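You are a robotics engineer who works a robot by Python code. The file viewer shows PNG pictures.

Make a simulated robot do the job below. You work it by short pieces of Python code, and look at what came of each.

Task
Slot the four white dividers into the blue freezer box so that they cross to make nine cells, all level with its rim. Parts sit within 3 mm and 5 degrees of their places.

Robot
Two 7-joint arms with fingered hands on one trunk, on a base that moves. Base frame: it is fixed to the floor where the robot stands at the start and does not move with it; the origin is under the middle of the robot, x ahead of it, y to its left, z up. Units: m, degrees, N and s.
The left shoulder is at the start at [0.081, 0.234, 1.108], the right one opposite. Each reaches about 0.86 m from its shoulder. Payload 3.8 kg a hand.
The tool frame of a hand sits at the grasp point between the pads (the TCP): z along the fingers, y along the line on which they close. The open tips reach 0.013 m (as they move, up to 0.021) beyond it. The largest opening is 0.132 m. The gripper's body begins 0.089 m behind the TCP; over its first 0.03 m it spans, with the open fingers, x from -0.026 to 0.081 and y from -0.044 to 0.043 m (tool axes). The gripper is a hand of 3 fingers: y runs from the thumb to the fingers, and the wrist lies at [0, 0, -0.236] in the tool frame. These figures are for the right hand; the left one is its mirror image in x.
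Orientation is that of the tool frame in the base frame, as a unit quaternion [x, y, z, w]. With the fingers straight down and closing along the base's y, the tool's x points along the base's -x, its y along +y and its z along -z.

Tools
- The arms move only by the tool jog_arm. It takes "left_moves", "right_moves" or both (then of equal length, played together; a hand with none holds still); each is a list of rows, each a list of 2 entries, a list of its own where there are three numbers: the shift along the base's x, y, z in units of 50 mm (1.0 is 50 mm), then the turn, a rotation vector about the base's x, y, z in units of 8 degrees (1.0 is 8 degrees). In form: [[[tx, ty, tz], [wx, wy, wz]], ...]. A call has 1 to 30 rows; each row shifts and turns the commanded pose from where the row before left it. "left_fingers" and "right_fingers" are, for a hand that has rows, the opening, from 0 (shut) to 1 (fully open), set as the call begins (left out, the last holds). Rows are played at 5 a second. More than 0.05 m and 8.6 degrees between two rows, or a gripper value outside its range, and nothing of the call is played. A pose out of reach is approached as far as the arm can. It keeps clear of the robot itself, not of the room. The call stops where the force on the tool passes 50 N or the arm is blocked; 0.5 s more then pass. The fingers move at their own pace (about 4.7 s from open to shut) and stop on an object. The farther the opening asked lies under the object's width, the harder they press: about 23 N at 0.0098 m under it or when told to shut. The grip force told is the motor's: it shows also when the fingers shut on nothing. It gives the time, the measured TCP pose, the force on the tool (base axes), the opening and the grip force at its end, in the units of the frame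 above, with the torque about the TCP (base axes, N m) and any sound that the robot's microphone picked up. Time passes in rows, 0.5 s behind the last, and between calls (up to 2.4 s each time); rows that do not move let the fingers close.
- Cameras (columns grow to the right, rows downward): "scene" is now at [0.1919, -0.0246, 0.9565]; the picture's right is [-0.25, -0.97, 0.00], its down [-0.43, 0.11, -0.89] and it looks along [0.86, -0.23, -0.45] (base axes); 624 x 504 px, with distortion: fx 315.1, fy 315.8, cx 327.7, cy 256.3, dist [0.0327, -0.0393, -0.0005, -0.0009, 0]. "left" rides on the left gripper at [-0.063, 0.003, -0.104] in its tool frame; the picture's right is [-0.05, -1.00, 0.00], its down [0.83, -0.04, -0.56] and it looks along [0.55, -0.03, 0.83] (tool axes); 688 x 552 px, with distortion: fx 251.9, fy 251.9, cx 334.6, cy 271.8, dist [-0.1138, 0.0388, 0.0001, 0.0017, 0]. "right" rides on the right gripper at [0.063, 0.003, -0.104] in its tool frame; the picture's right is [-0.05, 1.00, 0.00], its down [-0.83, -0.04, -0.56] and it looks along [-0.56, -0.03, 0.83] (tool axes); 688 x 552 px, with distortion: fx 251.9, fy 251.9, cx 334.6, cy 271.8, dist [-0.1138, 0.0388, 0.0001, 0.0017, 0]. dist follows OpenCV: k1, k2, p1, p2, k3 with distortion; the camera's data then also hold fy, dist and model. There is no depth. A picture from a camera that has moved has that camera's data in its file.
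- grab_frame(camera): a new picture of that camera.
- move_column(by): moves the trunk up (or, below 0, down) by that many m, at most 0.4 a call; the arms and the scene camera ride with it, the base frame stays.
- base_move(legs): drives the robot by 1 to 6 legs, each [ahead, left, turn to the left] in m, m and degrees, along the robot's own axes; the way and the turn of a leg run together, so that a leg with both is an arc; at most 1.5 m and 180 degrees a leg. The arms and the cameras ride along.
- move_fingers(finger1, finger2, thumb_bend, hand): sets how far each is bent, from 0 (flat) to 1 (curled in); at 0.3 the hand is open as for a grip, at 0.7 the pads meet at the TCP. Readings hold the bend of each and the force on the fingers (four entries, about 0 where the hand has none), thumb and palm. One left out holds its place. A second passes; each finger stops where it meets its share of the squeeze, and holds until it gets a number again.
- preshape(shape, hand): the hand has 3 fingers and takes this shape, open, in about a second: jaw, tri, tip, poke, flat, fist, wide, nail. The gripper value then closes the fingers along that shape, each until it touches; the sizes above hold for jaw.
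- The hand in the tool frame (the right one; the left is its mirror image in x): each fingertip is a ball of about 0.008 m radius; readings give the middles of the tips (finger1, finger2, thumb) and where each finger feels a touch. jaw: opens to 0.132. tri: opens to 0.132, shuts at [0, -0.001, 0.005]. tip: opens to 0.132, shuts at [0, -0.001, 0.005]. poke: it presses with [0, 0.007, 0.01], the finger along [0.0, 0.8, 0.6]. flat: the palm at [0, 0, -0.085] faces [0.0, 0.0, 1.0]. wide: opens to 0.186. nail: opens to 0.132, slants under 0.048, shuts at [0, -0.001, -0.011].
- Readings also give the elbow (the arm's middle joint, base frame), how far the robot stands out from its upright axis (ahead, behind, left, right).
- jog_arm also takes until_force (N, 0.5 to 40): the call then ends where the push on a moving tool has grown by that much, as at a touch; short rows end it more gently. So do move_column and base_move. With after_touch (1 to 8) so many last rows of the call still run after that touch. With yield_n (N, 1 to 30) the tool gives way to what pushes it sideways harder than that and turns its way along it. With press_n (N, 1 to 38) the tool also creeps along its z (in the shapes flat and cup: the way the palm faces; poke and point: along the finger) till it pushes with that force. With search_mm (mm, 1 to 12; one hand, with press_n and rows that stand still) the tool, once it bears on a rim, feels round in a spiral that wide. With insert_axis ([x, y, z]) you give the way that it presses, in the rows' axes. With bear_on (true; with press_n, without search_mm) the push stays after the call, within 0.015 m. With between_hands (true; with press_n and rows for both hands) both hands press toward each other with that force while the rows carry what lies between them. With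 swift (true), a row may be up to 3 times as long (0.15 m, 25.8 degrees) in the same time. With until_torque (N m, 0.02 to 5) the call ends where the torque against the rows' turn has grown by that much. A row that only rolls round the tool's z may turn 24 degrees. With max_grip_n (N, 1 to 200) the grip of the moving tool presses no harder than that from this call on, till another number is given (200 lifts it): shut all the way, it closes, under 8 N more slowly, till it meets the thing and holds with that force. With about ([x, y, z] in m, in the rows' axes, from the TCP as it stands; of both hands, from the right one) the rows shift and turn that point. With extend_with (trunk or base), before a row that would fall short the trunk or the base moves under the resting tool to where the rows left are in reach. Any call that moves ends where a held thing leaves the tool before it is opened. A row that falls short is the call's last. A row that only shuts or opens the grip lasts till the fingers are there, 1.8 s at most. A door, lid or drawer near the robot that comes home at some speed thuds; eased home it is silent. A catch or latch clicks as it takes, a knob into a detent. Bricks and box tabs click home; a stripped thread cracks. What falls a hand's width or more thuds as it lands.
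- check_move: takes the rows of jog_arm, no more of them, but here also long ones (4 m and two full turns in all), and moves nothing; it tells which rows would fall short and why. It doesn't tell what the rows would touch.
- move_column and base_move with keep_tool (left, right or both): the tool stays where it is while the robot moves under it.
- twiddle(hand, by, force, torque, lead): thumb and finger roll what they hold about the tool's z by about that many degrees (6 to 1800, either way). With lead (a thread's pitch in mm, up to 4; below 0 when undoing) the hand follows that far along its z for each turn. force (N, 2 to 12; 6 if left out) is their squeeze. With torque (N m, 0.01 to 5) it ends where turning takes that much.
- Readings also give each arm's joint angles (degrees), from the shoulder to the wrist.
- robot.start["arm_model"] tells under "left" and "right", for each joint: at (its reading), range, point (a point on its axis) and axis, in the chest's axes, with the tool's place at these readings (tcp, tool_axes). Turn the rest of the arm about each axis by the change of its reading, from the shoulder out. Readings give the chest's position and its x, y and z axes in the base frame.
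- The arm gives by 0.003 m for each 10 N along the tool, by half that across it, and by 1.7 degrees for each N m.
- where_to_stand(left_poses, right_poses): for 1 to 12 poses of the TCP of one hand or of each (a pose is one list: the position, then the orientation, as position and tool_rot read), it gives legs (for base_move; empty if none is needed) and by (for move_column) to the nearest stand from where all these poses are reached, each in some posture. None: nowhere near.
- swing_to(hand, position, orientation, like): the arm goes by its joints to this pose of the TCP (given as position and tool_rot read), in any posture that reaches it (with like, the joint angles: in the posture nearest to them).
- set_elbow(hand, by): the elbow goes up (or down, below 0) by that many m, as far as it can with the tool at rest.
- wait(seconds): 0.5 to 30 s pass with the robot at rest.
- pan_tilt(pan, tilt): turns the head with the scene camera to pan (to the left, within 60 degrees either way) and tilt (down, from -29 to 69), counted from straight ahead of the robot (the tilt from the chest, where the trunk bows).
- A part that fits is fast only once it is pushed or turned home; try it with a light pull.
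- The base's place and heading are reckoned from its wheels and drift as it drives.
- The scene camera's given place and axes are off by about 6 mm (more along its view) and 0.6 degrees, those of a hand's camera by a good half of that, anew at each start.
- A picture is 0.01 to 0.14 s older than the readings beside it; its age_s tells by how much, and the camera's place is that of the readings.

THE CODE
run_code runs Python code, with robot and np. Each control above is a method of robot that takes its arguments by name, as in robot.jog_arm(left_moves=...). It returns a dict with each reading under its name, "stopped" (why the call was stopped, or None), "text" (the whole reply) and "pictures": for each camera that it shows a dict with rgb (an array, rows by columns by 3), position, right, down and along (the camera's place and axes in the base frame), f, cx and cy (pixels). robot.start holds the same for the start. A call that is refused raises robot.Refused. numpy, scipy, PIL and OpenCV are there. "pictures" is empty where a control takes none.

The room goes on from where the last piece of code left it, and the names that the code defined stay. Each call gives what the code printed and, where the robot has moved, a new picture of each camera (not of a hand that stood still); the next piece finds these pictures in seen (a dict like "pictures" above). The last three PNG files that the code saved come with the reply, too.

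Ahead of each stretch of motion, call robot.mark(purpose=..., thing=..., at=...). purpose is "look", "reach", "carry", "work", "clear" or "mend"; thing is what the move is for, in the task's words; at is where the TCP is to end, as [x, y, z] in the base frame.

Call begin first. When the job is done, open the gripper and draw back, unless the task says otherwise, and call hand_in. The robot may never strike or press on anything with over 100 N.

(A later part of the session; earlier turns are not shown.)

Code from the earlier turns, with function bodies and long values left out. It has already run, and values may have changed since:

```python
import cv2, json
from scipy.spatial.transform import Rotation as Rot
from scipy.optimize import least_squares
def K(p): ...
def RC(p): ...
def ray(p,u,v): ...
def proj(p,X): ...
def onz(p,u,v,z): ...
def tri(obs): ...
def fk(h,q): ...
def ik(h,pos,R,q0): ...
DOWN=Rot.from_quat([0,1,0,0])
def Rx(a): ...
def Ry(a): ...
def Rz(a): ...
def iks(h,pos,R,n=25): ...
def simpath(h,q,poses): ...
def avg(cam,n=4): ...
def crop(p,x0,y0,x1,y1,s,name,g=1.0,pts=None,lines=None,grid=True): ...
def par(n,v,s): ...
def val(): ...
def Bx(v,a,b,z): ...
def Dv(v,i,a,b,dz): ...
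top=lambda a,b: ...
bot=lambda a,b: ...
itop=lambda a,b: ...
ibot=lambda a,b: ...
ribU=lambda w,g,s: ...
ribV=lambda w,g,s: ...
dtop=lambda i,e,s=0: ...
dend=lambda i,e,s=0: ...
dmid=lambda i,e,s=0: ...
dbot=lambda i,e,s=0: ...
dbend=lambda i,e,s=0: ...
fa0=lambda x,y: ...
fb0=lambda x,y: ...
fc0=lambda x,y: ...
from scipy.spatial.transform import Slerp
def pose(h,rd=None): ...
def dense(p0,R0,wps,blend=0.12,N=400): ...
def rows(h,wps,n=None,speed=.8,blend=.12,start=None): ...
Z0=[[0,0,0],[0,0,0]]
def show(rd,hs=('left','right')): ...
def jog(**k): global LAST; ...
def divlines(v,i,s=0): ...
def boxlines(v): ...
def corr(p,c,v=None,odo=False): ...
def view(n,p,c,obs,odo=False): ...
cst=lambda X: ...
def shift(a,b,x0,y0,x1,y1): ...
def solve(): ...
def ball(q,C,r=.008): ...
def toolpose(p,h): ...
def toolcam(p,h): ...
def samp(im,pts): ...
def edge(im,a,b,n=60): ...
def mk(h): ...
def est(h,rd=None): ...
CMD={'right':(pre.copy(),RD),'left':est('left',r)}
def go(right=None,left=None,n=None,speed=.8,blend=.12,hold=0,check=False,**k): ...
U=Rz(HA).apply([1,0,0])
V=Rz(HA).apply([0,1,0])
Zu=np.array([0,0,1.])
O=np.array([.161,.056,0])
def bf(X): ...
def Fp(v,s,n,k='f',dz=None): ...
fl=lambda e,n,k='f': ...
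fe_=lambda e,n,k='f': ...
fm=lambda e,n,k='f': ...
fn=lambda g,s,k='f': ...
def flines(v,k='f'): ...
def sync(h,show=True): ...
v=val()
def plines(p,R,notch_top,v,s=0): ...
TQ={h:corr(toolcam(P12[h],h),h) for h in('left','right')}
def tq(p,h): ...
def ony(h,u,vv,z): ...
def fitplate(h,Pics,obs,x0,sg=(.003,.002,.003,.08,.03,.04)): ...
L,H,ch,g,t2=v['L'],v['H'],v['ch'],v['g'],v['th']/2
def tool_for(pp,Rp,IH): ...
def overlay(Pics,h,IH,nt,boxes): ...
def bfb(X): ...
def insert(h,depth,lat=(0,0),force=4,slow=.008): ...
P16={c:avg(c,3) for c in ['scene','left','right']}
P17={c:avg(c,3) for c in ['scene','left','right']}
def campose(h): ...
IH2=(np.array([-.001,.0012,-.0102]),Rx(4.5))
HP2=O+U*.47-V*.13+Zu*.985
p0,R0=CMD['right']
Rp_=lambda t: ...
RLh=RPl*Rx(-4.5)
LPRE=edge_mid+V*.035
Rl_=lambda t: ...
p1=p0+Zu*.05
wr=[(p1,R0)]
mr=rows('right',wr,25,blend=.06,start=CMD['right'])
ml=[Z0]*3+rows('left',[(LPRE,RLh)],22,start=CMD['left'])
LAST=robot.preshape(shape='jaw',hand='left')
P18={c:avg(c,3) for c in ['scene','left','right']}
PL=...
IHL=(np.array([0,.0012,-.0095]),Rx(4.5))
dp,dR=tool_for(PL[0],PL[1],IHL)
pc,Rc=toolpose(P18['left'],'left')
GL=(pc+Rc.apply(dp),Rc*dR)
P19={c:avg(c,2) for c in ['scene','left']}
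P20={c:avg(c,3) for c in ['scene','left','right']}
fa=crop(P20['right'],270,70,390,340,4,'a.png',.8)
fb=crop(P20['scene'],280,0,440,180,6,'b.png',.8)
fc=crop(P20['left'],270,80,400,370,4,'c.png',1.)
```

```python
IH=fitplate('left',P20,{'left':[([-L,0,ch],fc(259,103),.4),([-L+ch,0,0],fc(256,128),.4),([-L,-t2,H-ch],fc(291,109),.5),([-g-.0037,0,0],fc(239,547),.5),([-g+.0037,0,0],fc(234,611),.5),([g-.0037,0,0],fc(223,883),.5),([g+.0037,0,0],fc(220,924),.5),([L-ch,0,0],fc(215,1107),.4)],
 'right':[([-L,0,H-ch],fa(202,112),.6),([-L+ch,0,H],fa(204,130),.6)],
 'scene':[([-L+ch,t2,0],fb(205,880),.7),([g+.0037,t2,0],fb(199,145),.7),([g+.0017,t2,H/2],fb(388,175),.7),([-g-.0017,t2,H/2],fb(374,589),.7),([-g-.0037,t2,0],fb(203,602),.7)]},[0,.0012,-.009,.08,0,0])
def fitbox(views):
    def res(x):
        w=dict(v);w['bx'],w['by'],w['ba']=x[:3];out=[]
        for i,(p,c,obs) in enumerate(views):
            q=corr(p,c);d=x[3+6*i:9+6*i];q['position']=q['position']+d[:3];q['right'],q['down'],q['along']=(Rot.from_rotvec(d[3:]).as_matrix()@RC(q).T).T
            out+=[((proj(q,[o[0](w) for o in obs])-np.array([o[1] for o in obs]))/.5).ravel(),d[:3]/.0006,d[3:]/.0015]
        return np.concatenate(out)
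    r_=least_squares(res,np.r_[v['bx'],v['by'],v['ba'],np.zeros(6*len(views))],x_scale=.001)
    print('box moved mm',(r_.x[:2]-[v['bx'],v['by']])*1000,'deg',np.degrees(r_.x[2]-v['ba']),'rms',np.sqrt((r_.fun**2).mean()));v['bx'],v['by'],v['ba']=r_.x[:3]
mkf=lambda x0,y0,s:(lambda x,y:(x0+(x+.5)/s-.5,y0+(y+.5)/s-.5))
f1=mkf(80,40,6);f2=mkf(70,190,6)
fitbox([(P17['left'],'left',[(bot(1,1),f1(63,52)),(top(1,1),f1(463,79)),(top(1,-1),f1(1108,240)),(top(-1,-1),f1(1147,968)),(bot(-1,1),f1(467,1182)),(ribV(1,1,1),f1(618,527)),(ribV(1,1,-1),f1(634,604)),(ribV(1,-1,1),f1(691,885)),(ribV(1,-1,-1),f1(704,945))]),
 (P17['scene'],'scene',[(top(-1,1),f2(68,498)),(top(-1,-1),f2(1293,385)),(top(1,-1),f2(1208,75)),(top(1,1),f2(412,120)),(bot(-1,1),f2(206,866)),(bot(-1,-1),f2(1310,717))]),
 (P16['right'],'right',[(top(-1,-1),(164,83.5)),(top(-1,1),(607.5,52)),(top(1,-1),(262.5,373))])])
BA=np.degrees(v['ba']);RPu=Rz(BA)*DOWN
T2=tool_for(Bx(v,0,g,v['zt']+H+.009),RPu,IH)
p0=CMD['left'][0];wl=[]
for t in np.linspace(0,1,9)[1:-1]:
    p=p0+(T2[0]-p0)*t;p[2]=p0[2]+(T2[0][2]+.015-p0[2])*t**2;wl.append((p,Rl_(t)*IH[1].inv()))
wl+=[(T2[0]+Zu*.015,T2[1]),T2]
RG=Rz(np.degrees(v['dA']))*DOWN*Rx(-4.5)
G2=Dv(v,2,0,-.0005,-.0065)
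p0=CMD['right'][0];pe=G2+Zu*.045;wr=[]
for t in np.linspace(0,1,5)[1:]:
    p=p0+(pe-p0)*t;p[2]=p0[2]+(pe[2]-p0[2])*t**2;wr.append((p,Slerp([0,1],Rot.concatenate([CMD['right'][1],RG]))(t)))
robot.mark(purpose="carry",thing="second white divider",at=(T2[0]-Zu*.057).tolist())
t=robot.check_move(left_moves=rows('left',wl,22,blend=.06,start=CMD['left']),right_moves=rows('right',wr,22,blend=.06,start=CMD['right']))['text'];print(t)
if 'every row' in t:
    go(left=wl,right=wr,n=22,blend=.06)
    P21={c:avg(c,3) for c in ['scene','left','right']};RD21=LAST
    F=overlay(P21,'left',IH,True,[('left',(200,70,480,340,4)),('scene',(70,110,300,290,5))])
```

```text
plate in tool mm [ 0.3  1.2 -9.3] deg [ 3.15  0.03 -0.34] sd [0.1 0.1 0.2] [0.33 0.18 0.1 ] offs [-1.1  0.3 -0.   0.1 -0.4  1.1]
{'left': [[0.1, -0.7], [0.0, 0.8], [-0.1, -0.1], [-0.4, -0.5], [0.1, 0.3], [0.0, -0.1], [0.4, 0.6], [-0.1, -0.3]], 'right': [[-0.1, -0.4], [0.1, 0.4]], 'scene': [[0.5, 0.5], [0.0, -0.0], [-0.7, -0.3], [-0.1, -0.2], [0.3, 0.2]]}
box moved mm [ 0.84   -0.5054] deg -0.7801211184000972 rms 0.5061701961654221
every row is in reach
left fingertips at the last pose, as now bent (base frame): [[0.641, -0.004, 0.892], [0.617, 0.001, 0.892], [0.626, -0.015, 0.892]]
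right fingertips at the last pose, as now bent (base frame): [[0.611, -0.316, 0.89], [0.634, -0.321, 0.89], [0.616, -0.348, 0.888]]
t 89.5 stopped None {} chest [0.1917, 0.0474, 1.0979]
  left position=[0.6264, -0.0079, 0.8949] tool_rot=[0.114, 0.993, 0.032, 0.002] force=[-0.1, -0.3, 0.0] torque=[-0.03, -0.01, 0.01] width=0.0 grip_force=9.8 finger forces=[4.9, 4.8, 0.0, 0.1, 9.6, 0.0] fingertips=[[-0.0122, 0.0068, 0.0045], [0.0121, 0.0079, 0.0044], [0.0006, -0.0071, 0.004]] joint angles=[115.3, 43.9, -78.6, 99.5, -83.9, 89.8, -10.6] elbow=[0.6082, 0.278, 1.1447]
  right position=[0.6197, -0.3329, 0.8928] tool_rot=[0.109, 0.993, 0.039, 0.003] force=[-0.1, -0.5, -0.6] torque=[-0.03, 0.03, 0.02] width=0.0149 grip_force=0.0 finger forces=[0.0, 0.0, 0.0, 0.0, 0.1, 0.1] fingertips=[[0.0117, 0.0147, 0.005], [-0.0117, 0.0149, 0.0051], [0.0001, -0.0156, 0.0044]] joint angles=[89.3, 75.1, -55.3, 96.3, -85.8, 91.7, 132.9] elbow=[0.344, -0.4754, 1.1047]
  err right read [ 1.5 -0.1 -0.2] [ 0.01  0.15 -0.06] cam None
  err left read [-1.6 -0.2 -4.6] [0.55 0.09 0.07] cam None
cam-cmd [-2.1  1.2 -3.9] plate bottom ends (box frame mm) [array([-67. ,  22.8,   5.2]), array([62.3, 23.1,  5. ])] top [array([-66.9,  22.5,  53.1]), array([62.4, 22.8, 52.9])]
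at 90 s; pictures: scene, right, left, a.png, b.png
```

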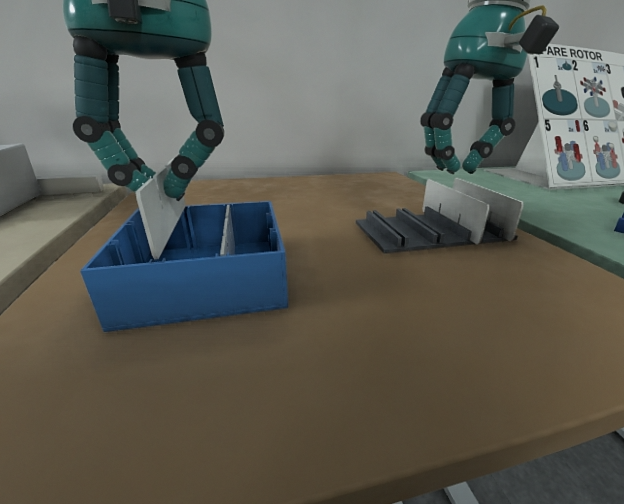

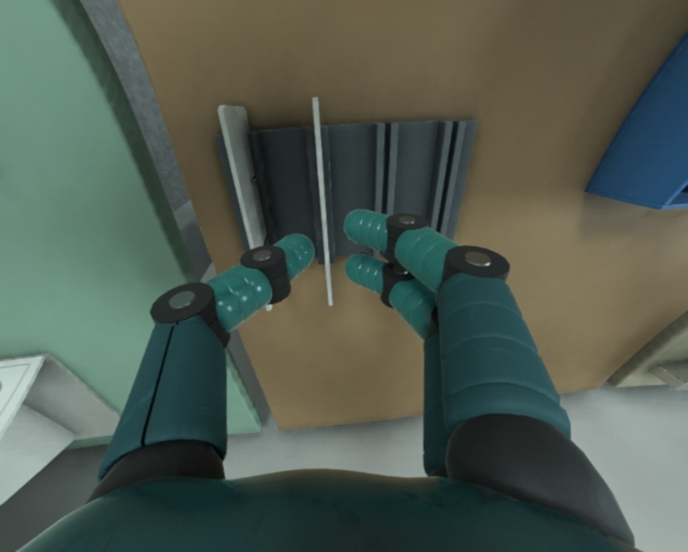

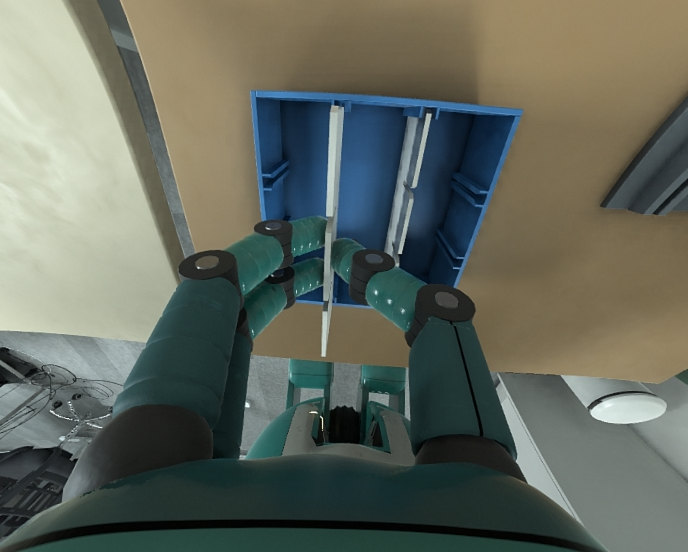

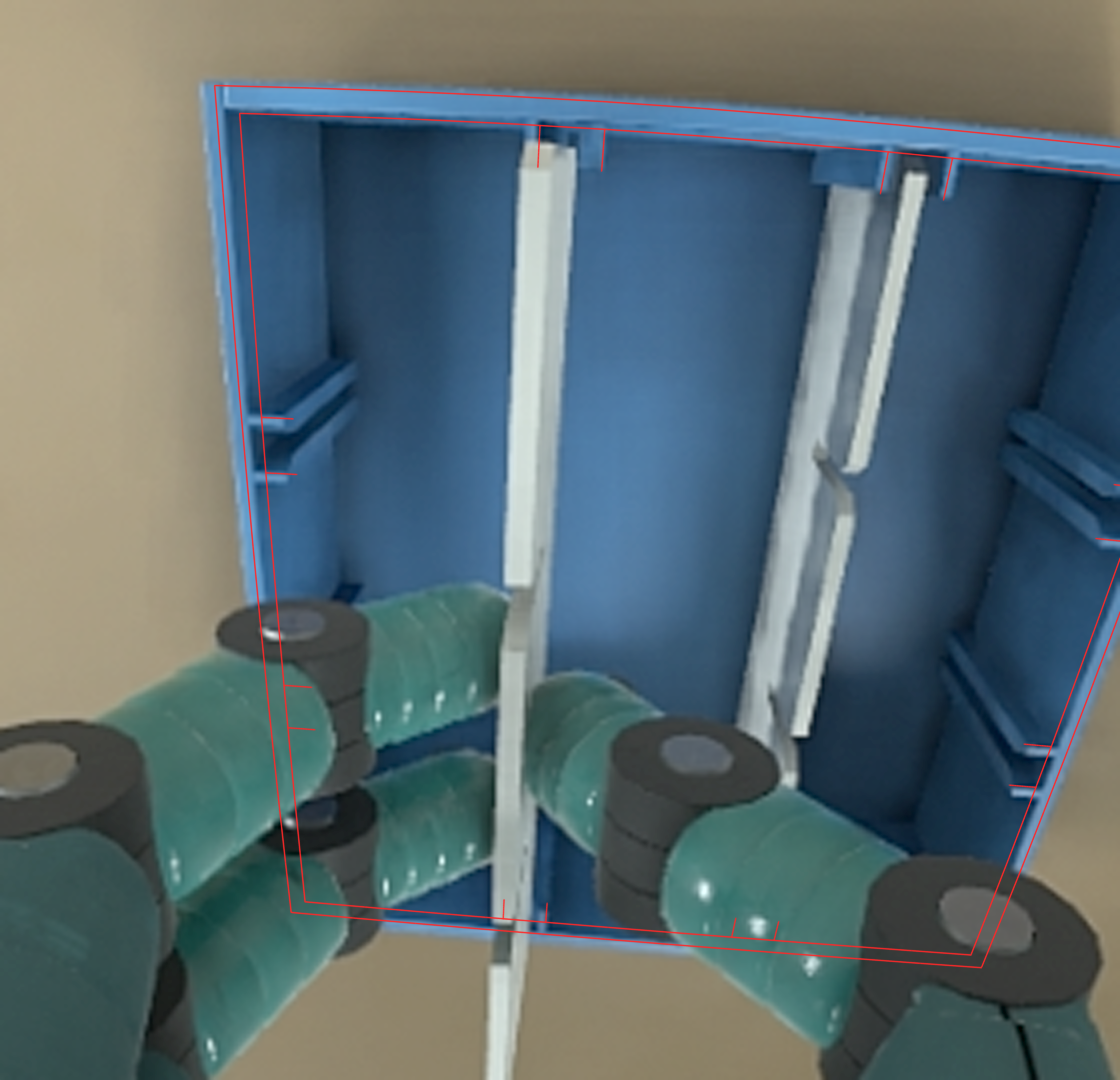

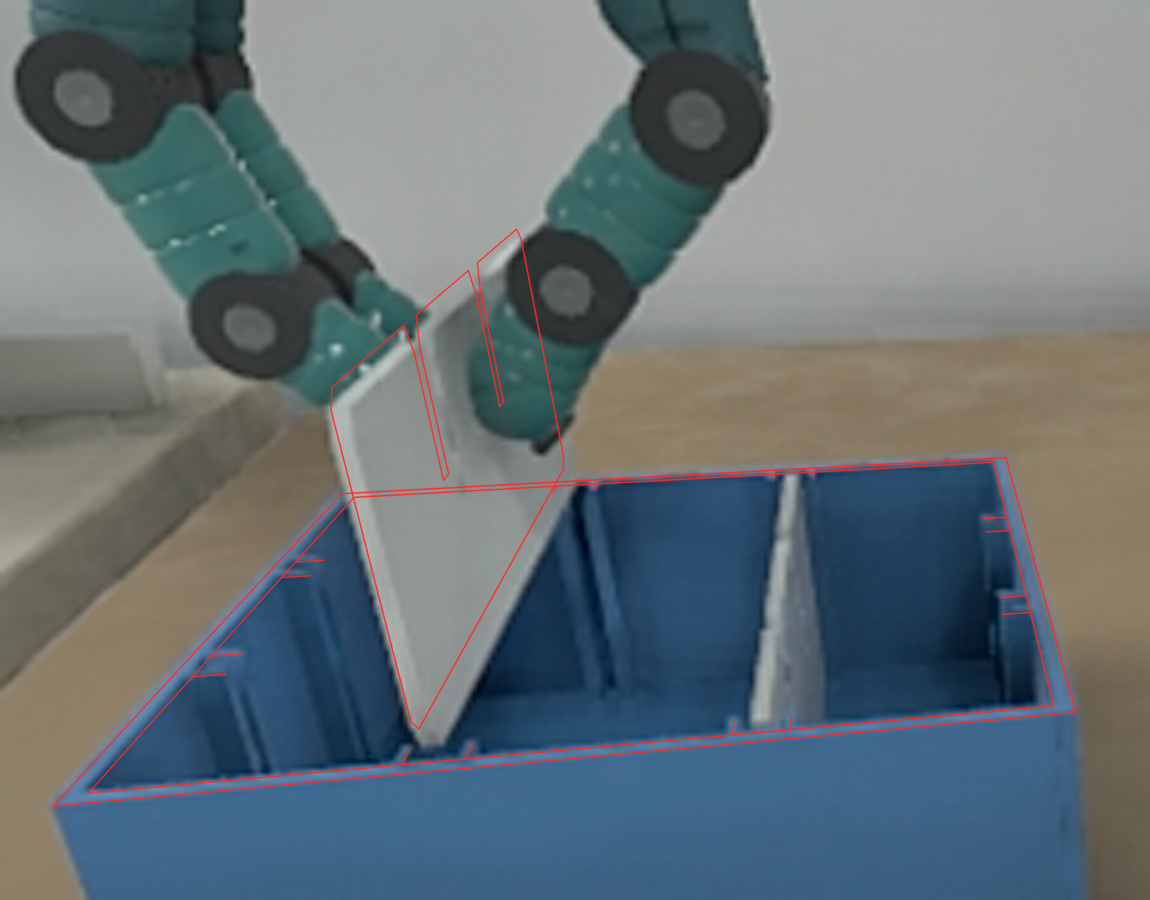

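```python
def relpose(p,h,obs,IH):
    pt,Rt=toolpose(p,h);X=np.array([o[0](v) for o in obs]);uv=np.array([o[1] for o in obs])
    def res(x):
        R=Rot.from_rotvec(x[3:])*Rt;return np.r_[((proj(TQ[h],R.inv().apply(X-pt-x[:3]))-uv)/.5).ravel(),x[:3]/.004,x[3:]/[.003,.003,.02]]
    r_=least_squares(res,np.zeros(6),x_scale=.001);x=r_.x;R=Rot.from_rotvec(x[3:])*Rt;pp=pt+x[:3]+R.apply(IH[0]);Rp=R*IH[1]
    print('shift',(x[:3]*1000).round(1),np.degrees(x[3:]).round(2),'res px',(r_.fun[:-6]*.5).round(1))
    print('bottom',[(bfb(pp+Rp.apply([e*L,0,H]))*1000).round(1) for e in(1,-1)],'top',[(bfb(pp+Rp.apply([e*L,0,0]))*1000).round(1) for e in(1,-1)]);return pp,Rp
fa=crop(P21['left'],240,80,530,320,5,'a.png',.75)
f=F['a']
pp,Rp=relpose(P21['left'],'left',[(top(1,1),f(200,81)),(itop(1,1),f(226,109)),(ribU(1,1,-1),f(600,168)),(ribU(1,-1,1),f(884,192)),(ribU(1,-1,-1),f(949,197)),(ribV(1,1,1),f(281,421)),(ribV(1,1,-1),f(287,478)),(ribV(-1,-1,1),f(1026,750)),(ribV(-1,-1,-1),f(1012,791)),(ribV(-1,1,-1),f(1099,542))],IH)
```

```text
shift [-0.3 -0.3 -3.2] [-0.13  0.14  0.03] res px [ 0.2 -0.3  0.2 -0.1 -0.6  0.  -0.3 -0.2 -0.5  0.1  0.6  0.   0.  -0.1  0.2  0.2 -0.   0.3  0.5  0.1]
bottom [array([-67.3,  22.3,   2.1]), array([62. , 22.6,  1.7])] top [array([-67.1,  22.1,  50. ]), array([62.2, 22.4, 49.6])]
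at 90 s; pictures: a.png
```

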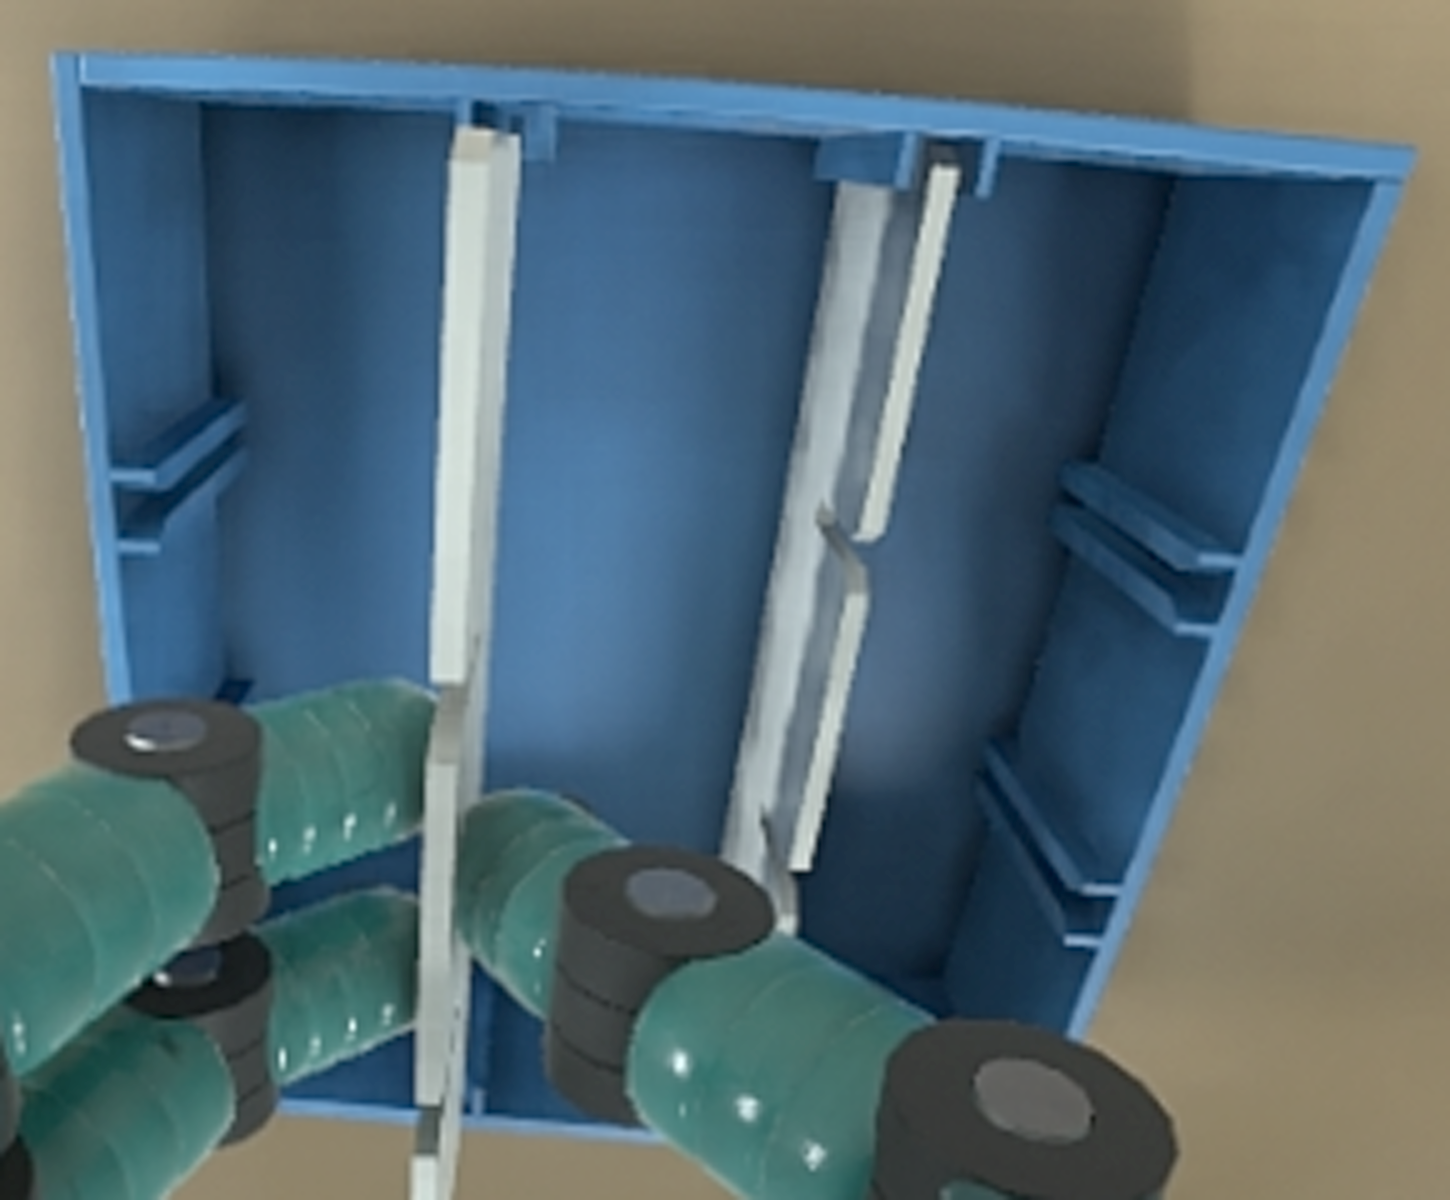

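```python
def track(pa,pb,obs,w=9):
    ga,gb=[cv2.cvtColor(p['rgb'],cv2.COLOR_RGB2GRAY) for p in(pa,pb)]
    ga,gb=[np.ascontiguousarray(p['rgb'][...,2]) for p in(pa,pb)]
    n,st,er=cv2.calcOpticalFlowPyrLK(ga,gb,np.array([o[1] for o in obs],np.float32).reshape(-1,1,2),None,winSize=(2*w+1,2*w+1),maxLevel=1)
    return [(o[0],u[0]) for o,u,s in zip(obs,n,st) if s]
OB=[(top(1,1),fa(50,51)),(top(1,-1),fa(1418,146)),(ribU(1,-1,1),fa(904,189)),(ribU(1,-1,-1),fa(984,196)),(ribV(1,1,1),fa(151,476)),(ribV(1,1,-1),fa(158,547)),(ribV(-1,-1,1),fa(1083,889)),(ribV(-1,-1,-1),fa(1065,940)),(ribV(-1,1,-1),fa(1175,628)),(ribV(-1,1,1),fa(1197,559))]
relpose(P21['left'],'left',OB,IH)
robot.mark(purpose="carry",thing="second white divider",at=(T2[0]-Zu*.057).tolist())
go(left=[(CMD['left'][0]+Rz(BA).apply([.0023,-.0003,0]),CMD['left'][1])],n=2)
pn=avg('left',2);pp,Rp=relpose(pn,'left',track(P21['left'],pn,OB),IH)
e=bfb(pp+Rp.apply([0,0,H]))-[0,g,0];print(e)
if np.abs(e[:2]).max()<.0015:
    insert('left',e[2]+H+.003,(-e[0],-e[1]))
P22={c:avg(c,3) for c in ['scene','left']};RD22=LAST
F=overlay(P22,'left',IH,True,[('left',(180,70,660,400,3)),('scene',(70,130,300,300,5))])
```

```text
shift [-0.5 -0.5 -3.2] [-0.06  0.01 -0.03] res px [-0.  -0.1  0.3  0.5 -0.5 -0.2 -0.4 -0.1  0.4  0.  -0.  -0.   0.1 -0.1 -0.1  0.   0.1 -0.1  0.4 -0. ]
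bottom [array([-67.3,  22.2,   2. ]), array([62. , 22.4,  1.8])] top [array([-67.3,  21.9,  49.9]), array([62. , 22.1, 49.7])]
t 90.2 stopped None {} chest [0.1916, 0.0476, 1.0981]
  left position=[0.6292, -0.0096, 0.8964] tool_rot=[0.114, 0.993, 0.032, 0.001] force=[0.2, 1.0, -0.2] torque=[0.01, -0.01, 0.01] width=0.0 grip_force=9.6 finger forces=[4.8, 4.9, 0.0, 0.1, 9.5, 0.1] fingertips=[[-0.0122, 0.0068, 0.0045], [0.0121, 0.0079, 0.0044], [0.0006, -0.0071, 0.004]] joint angles=[115.3, 43.4, -78.6, 98.4, -83.9, 90.0, -11.2] elbow=[0.6074, 0.2758, 1.1471]
  err left read [-1.  -1.1 -3.1] [0.57 0.2  0.07] cam None
shift [-2.4  0.1 -0.4] [-0.31 -0.03 -0.45] res px [ 0.2  0.2  0.3 -1.8 -0.6 -1.6 -0.4 -1.4  1.   0.   0.6 -0.2  1.  -1.8  1.1 -1.9 -3.8 10.9  0.8 -2. ]
bottom [array([-64.2,  21.4,   4.7]), array([65.1, 20.6,  4.4])] top [array([-64.1,  21.2,  52.6]), array([65.2, 20.4, 52.3])]
[ 0.0005 -0.001   0.0045]
every row is in reach
t 94.9 stopped stopped in row 19 (left hand): the force on the tool changed by as much as was asked; the commanded pose now lies on the row's line, as far along as the tool got {} chest [0.1915, 0.0476, 1.0981]
  left position=[0.6285, -0.0091, 0.8419] tool_rot=[0.114, 0.993, 0.032, 0.001] force=[-0.4, -0.9, 1.3] torque=[0.0, 0.01, 0.01] width=0.0 grip_force=9.8 finger forces=[5.0, 5.3, 0.0, 0.0, 10.2, 0.1] fingertips=[[-0.0122, 0.0068, 0.0045], [0.0121, 0.0079, 0.0044], [-0.0001, -0.008, 0.0043]] joint angles=[110.7, 41.8, -81.3, 98.4, -89.0, 86.0, -10.6] elbow=[0.6106, 0.2736, 1.1169]
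cam-cmd [-1.6 -1.   0. ] plate bottom ends (box frame mm) [array([-64.3,  21.5, -46.4]), array([ 65. ,  21.7, -46.7])] top [array([-64.2,  21.2,   1.5]), array([65.1, 21.4,  1.2])]
at 95 s; pictures: scene, left, a.png, b.png
```

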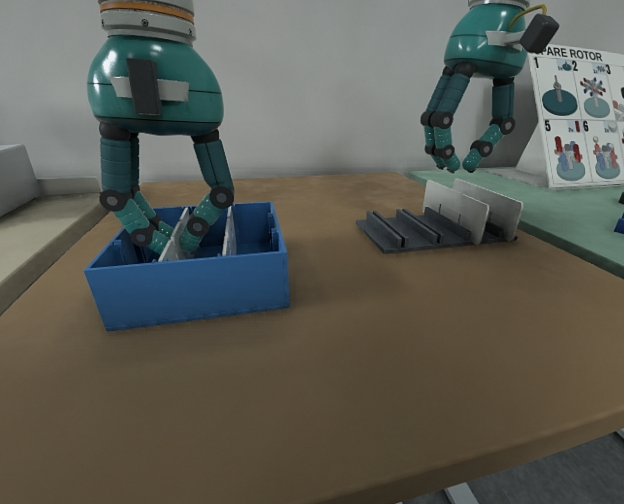

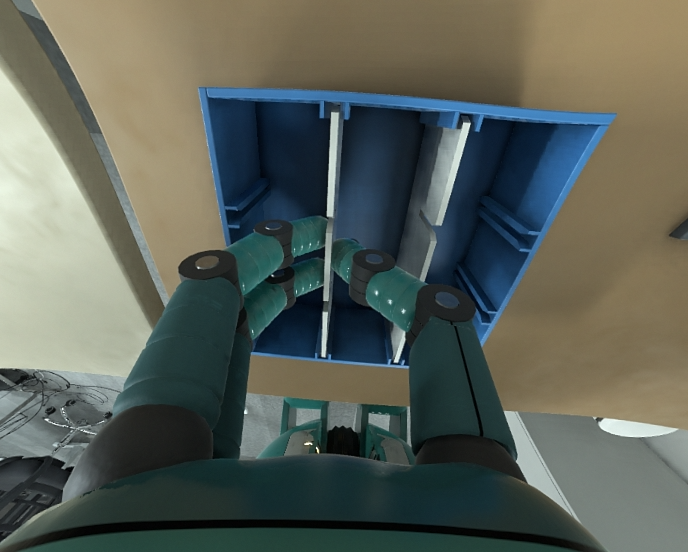

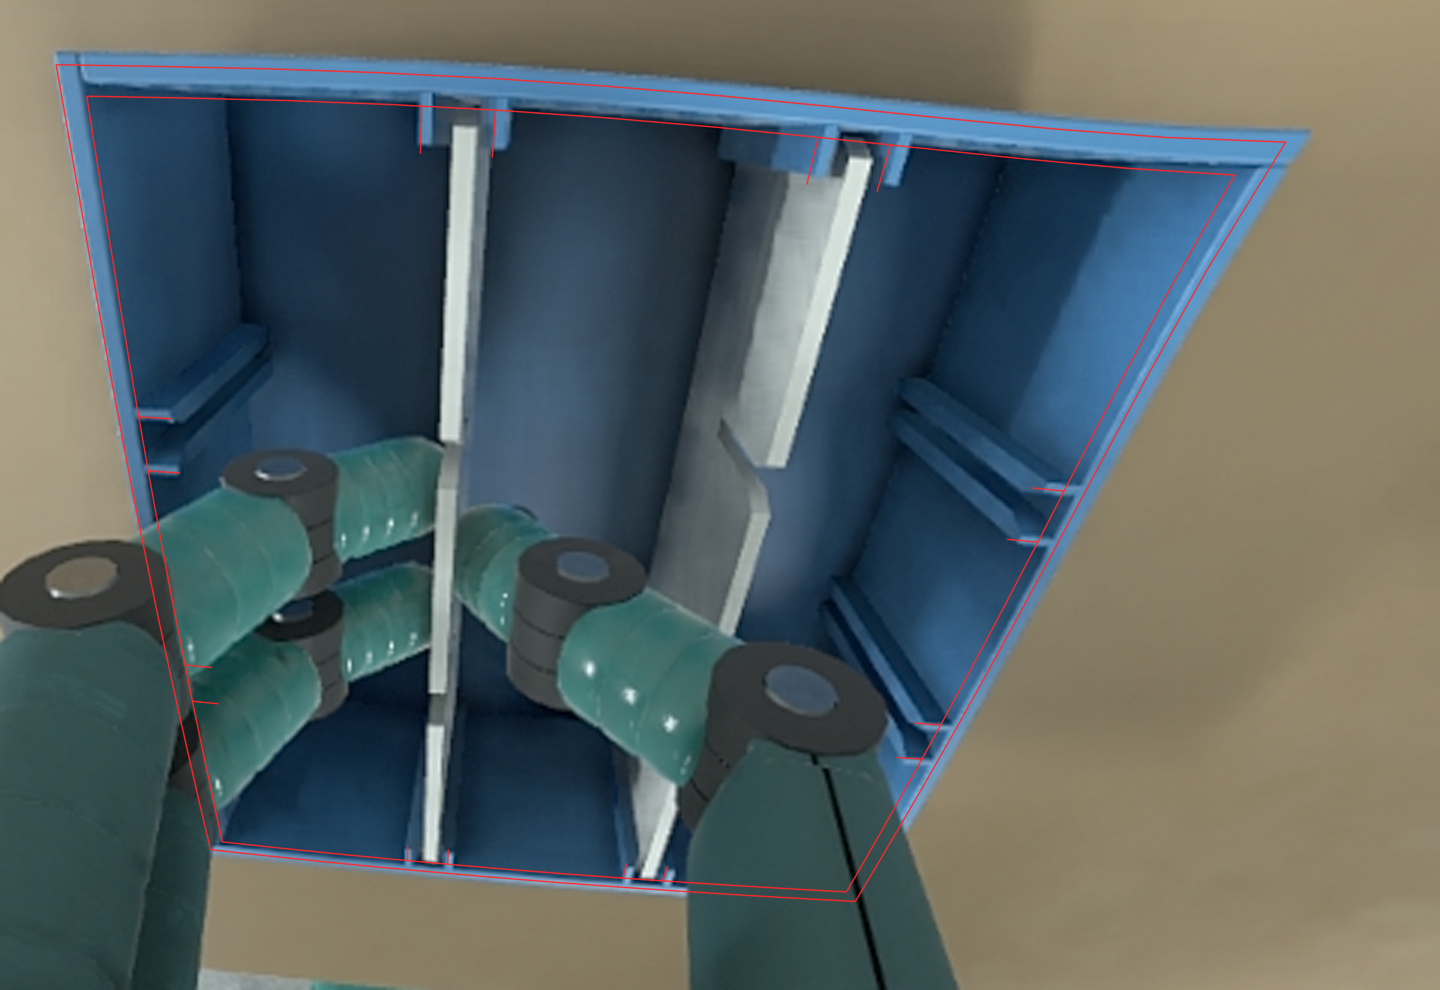

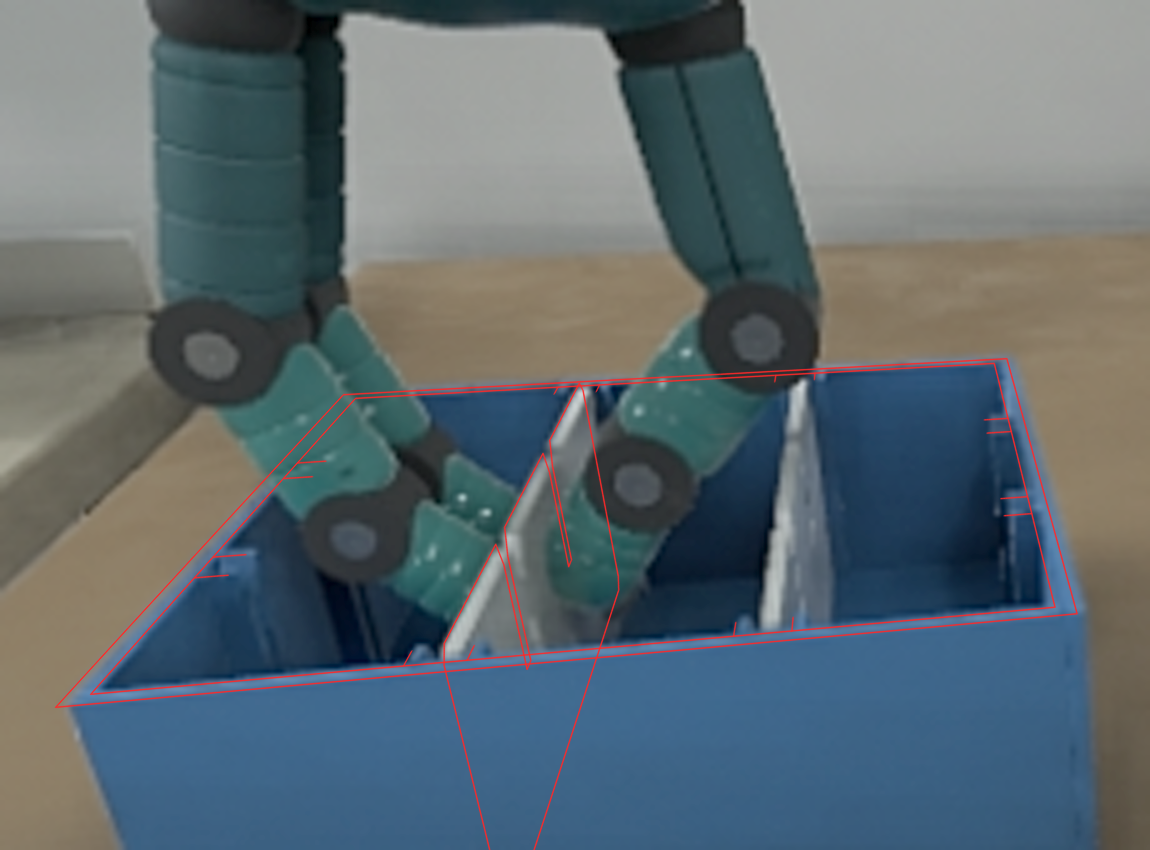

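```python
f=F['a']
pp,Rp=relpose(P22['left'],'left',[(top(1,1),f(53,51)),(top(1,-1),f(1311,130)),(ribU(1,1,1),f(427,145)),(ribU(1,1,-1),f(504,148)),(ribU(1,-1,1),f(823,176)),(ribU(1,-1,-1),f(893,184)),(ribV(1,1,1),f(171,414)),(ribV(1,1,-1),f(178,469)),(ribV(-1,1,1),f(1041,489)),(ribV(-1,1,-1),f(1015,540)),(ribV(-1,-1,1),f(921,727)),(ribV(-1,-1,-1),f(903,761)),(top(-1,1),f(211,852))],IH)
if bfb(pp)[2]<.0015:
    p0,R0=CMD['left'];RESTL=O+U*.55+V*.21+Zu*.97
    robot.mark(purpose="clear",thing="second white divider",at=RESTL.tolist())
    jog(left_moves=[Z0],left_fingers=.105)
    G2=Dv(v,2,0,-.0005,-.005)
    if LAST['left_width']>.009:
        go(left=[(p0+Zu*.055,R0),(RESTL,R0)],n=9,blend=.16)
        robot.mark(purpose="reach",thing="third white divider",at=G2.tolist())
        e0=campose('right')[0]-CMD['right'][0];print(e0)
        go(right=[(G2-e0*.5,RG)],n=7)
P23={c:avg(c,3) for c in ['scene','left','right']};RD23=LAST
pt,Rt=toolpose(P23['right'],'right');print('plate in tool',Rt.inv().apply(Dv(v,2,0,0,0)-pt)*1000)
fa=crop(corr(P23['right'],'right'),160,70,440,370,4,'a.png',.8,lines=divlines(v,2)+divlines(v,3))
fb=crop(P23['scene'],70,190,300,340,6,'b.png',0.7)
```

```text
shift [-0.9  0.9 -1.5] [-0.16  0.03  0.25] res px [ 0.4 -0.2  0.3  1.2  0.  -0.5 -1.1  0.  -0.8  0.4 -0.4  0.4 -0.1  0.   0.3  0.2  1.1 -0.6  1.  -0.2  0.3 -0.7  0.  -0.5 -0.8 -0.1]
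bottom [array([-65.3,  21.8, -47.8]), array([ 64. ,  22.6, -48.2])] top [array([-65.2,  21.6,   0.1]), array([64.1, 22.3, -0.3])]
t 96.2 stopped None {} chest [0.1916, 0.0476, 1.0981]
  left position=[0.6285, -0.0091, 0.8416] tool_rot=[0.114, 0.993, 0.032, 0.001] force=[-0.3, -0.9, -0.1] torque=[0.02, 0.0, 0.0] width=0.0134 grip_force=0.0 finger forces=[0.0, 0.0, 0.0, 0.0, 0.0, 0.1] fingertips=[[-0.012, 0.014, 0.0058], [0.0111, 0.0139, 0.0049], [-0.0001, -0.0163, 0.0041]] joint angles=[110.7, 41.8, -81.3, 98.4, -89.0, 85.9, -10.6] elbow=[0.6106, 0.2736, 1.1169]
t 98.4 stopped None {} chest [0.191, 0.0495, 1.0998]
  left position=[0.7403, 0.143, 0.9686] tool_rot=[0.114, 0.993, 0.032, 0.001] force=[0.1, 0.3, -0.4] torque=[-0.02, 0.02, 0.01] width=0.014 grip_force=0.0 finger forces=[0.0, 0.1, 0.0, 0.1, 0.0, 0.0] fingertips=[[-0.012, 0.014, 0.0058], [0.0121, 0.0151, 0.0045], [-0.0001, -0.0163, 0.0041]] joint angles=[115.1, 63.5, -74.7, 89.0, -80.8, 97.5, -39.6] elbow=[0.5788, 0.383, 1.1761]
  err left read [-2.7 -2.  -1.4] [0.57 0.2  0.07] cam None
[ 0.0009  0.0002 -0.0024]
t 100.1 stopped None {} chest [0.191, 0.0496, 1.0998]
  right position=[0.6192, -0.334, 0.8491] tool_rot=[0.109, 0.993, 0.039, 0.002] force=[-0.4, 0.0, -0.3] torque=[0.03, -0.03, -0.01] width=0.0149 grip_force=0.0 finger forces=[0.1, 0.1, 0.0, 0.1, 0.0, 0.1] fingertips=[[0.0117, 0.0147, 0.005], [-0.0117, 0.0149, 0.0051], [0.0001, -0.0156, 0.0044]] joint angles=[85.0, 73.6, -56.9, 96.1, -88.9, 87.0, 132.3] elbow=[0.3434, -0.4733, 1.0854]
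  err right read [ 1.5 -1.1 -1.6] [ 0.03  0.26 -0.06] cam None
plate in tool [-0.0989  1.7073 -5.8384]
at 100 s; pictures: scene, right, left, a.png, b.png
```

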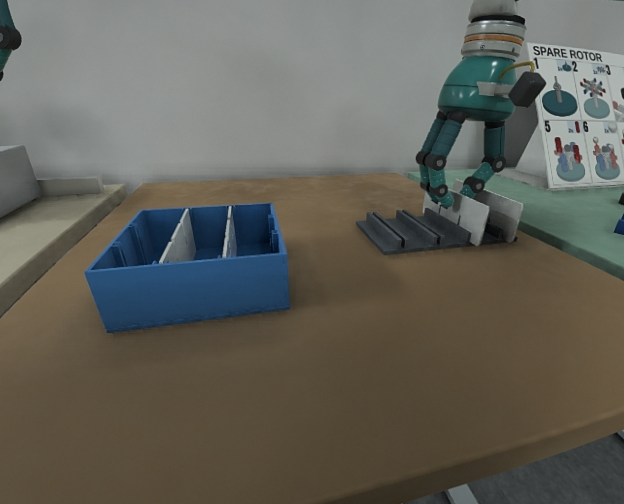

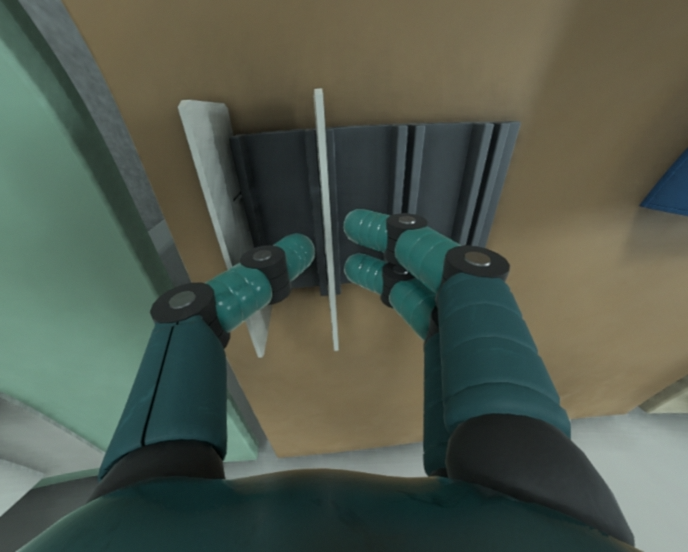

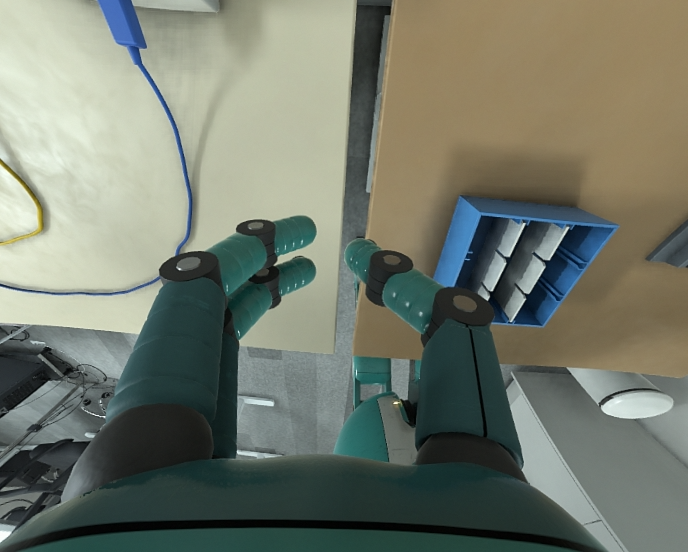

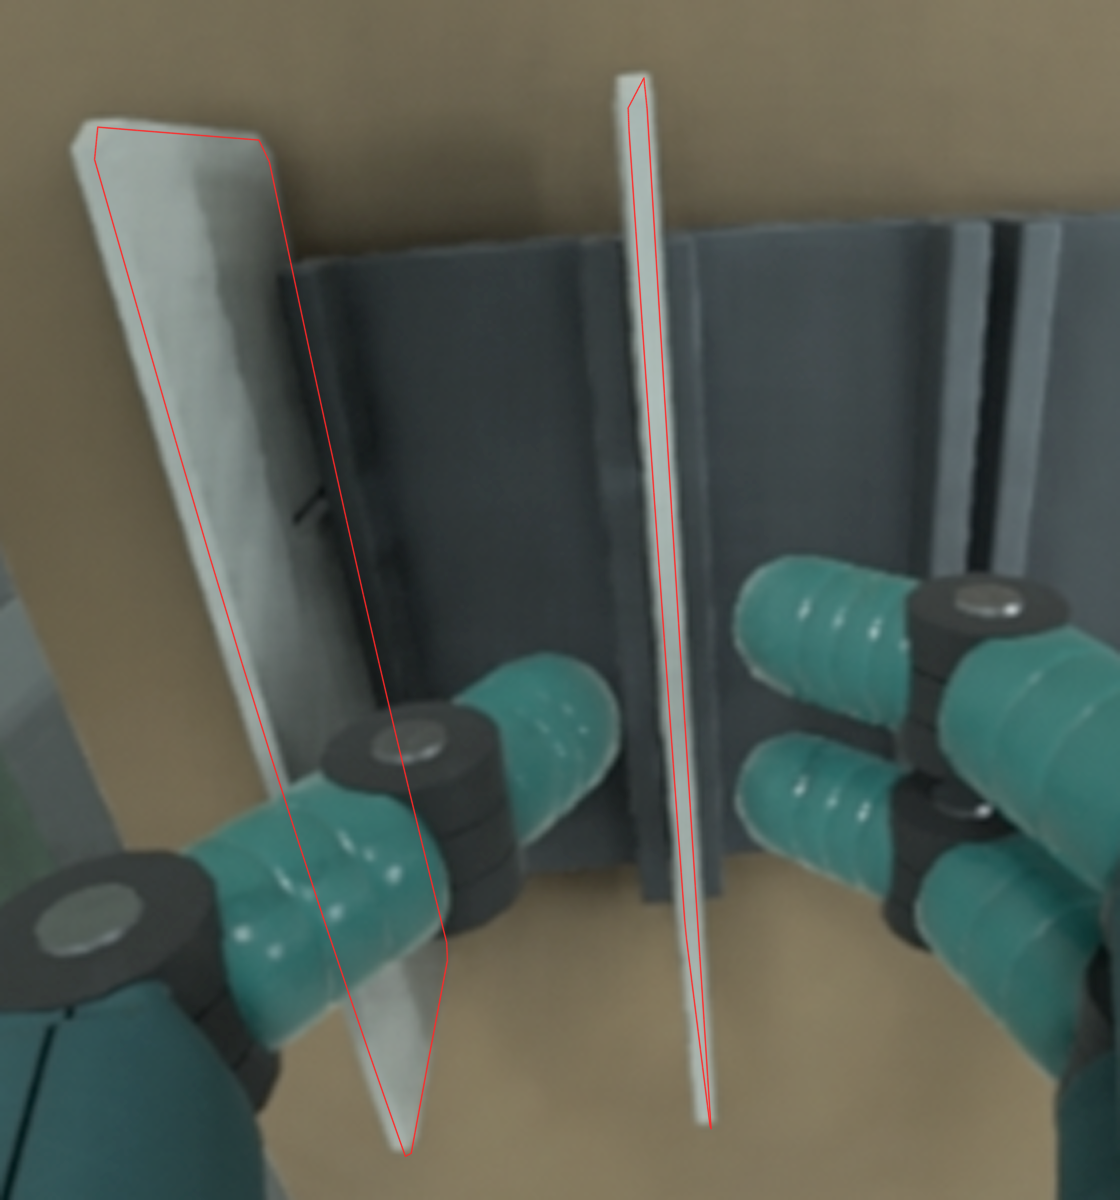

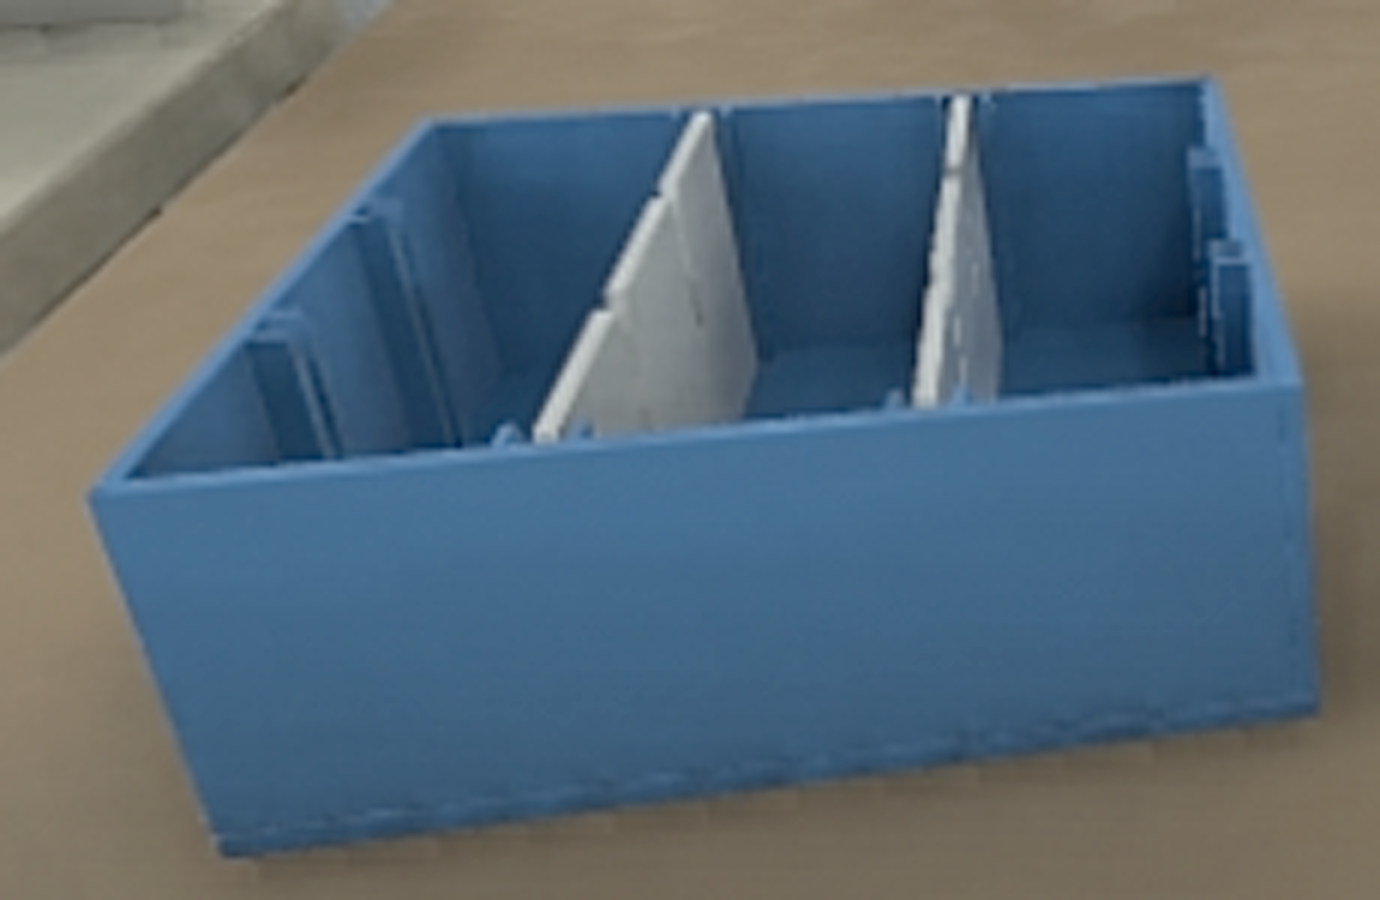

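```python
fitbox([(P23['scene'],'scene',[(top(-1,1),fb(85,492)),(top(-1,-1),fb(1305,383)),(top(1,-1),fb(1217,75)),(top(1,1),fb(425,119)),(bot(-1,1),fb(220,859)),(bot(-1,-1),fb(1320,713))]),
 (P23['left'],'left',[(top(1,1),(481.5,210)),(top(1,-1),(620,224.5)),(top(-1,-1),(544.5,327)),(bot(1,1),(459.5,195))])])
BA=np.degrees(v['ba']);RPv=Rz(BA+90)*DOWN
robot.mark(purpose="reach",thing="third white divider",at=G2.tolist())
jog(right_moves=[Z0]*4,right_fingers=0,max_grip_n=10)
IH=(np.array([.0002,.0013,-.0058]),Rot.from_rotvec(np.radians([4.5,0,-.3])))
T3=tool_for(Bx(v,g,0,v['zt']+H+.010),RPv,IH)
p0,R0=CMD['right']
if LAST['right_finger forces'][4]>7:
    robot.mark(purpose="carry",thing="third white divider",at=(T3[0]-Zu*.055).tolist())
    go(right=[(p0+Zu*.068,R0),(T3[0]+Zu*.02,T3[1]),T3],n=19,blend=.08)
P24={c:avg(c,3) for c in ['scene','left','right']};RD24=LAST
F=overlay(P24,'right',IH,False,[('left',(440,170,640,340,5))])
fb=crop(P24['right'],230,70,510,370,4,'b.png',.8)
fc=crop(P24['scene'],90,130,310,290,6,'c.png',.75)
```

```text
box moved mm [ 1.2739 -2.067 ] deg -0.1598171153145193 rms 0.9290080631126374
t 101.8 stopped None {} chest [0.1909, 0.0496, 1.0998]
  right position=[0.6192, -0.3341, 0.8493] tool_rot=[0.108, 0.993, 0.039, 0.003] force=[-0.3, -0.2, 0.2] torque=[0.0, 0.0, 0.01] width=0.0001 grip_force=10.0 finger forces=[3.5, 4.9, 0.1, 0.0, 8.7, 0.0] fingertips=[[0.0115, 0.0085, 0.0045], [-0.0115, 0.0073, 0.0047], [-0.0001, -0.0079, 0.0043]] joint angles=[85.0, 73.7, -56.9, 96.1, -88.9, 87.0, 132.3] elbow=[0.3434, -0.4733, 1.0854]
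t 106.1 stopped None {} chest [0.1909, 0.0496, 1.0998]
  right position=[0.6483, -0.0365, 0.9034] tool_rot=[-0.62, 0.784, 0.032, -0.025] force=[0.4, 0.4, -0.6] torque=[-0.02, -0.02, 0.02] width=0.0001 grip_force=9.9 finger forces=[4.0, 4.6, 0.1, 0.1, 8.7, 0.0] fingertips=[[0.0115, 0.0085, 0.0045], [-0.0115, 0.0073, 0.0047], [-0.0001, -0.0079, 0.0043]] joint angles=[109.1, 33.6, -66.4, 83.5, -87.4, 98.0, 75.1] elbow=[0.4973, -0.2845, 1.1051]
  err right read [ 1.8 -1.1 -0.5] [ 0.07  0.14 -0.04] cam None
cam-cmd [ 0.6 -1.  -0.5] plate bottom ends (box frame mm) [array([ 22.6, -65.6,   9.5]), array([22.8, 63.7,  9.5])] top [array([ 22.7, -65.5,  57.4]), array([22.9, 63.8, 57.4])]
at 106 s; pictures: scene, right, a.png, b.png, c.png
```

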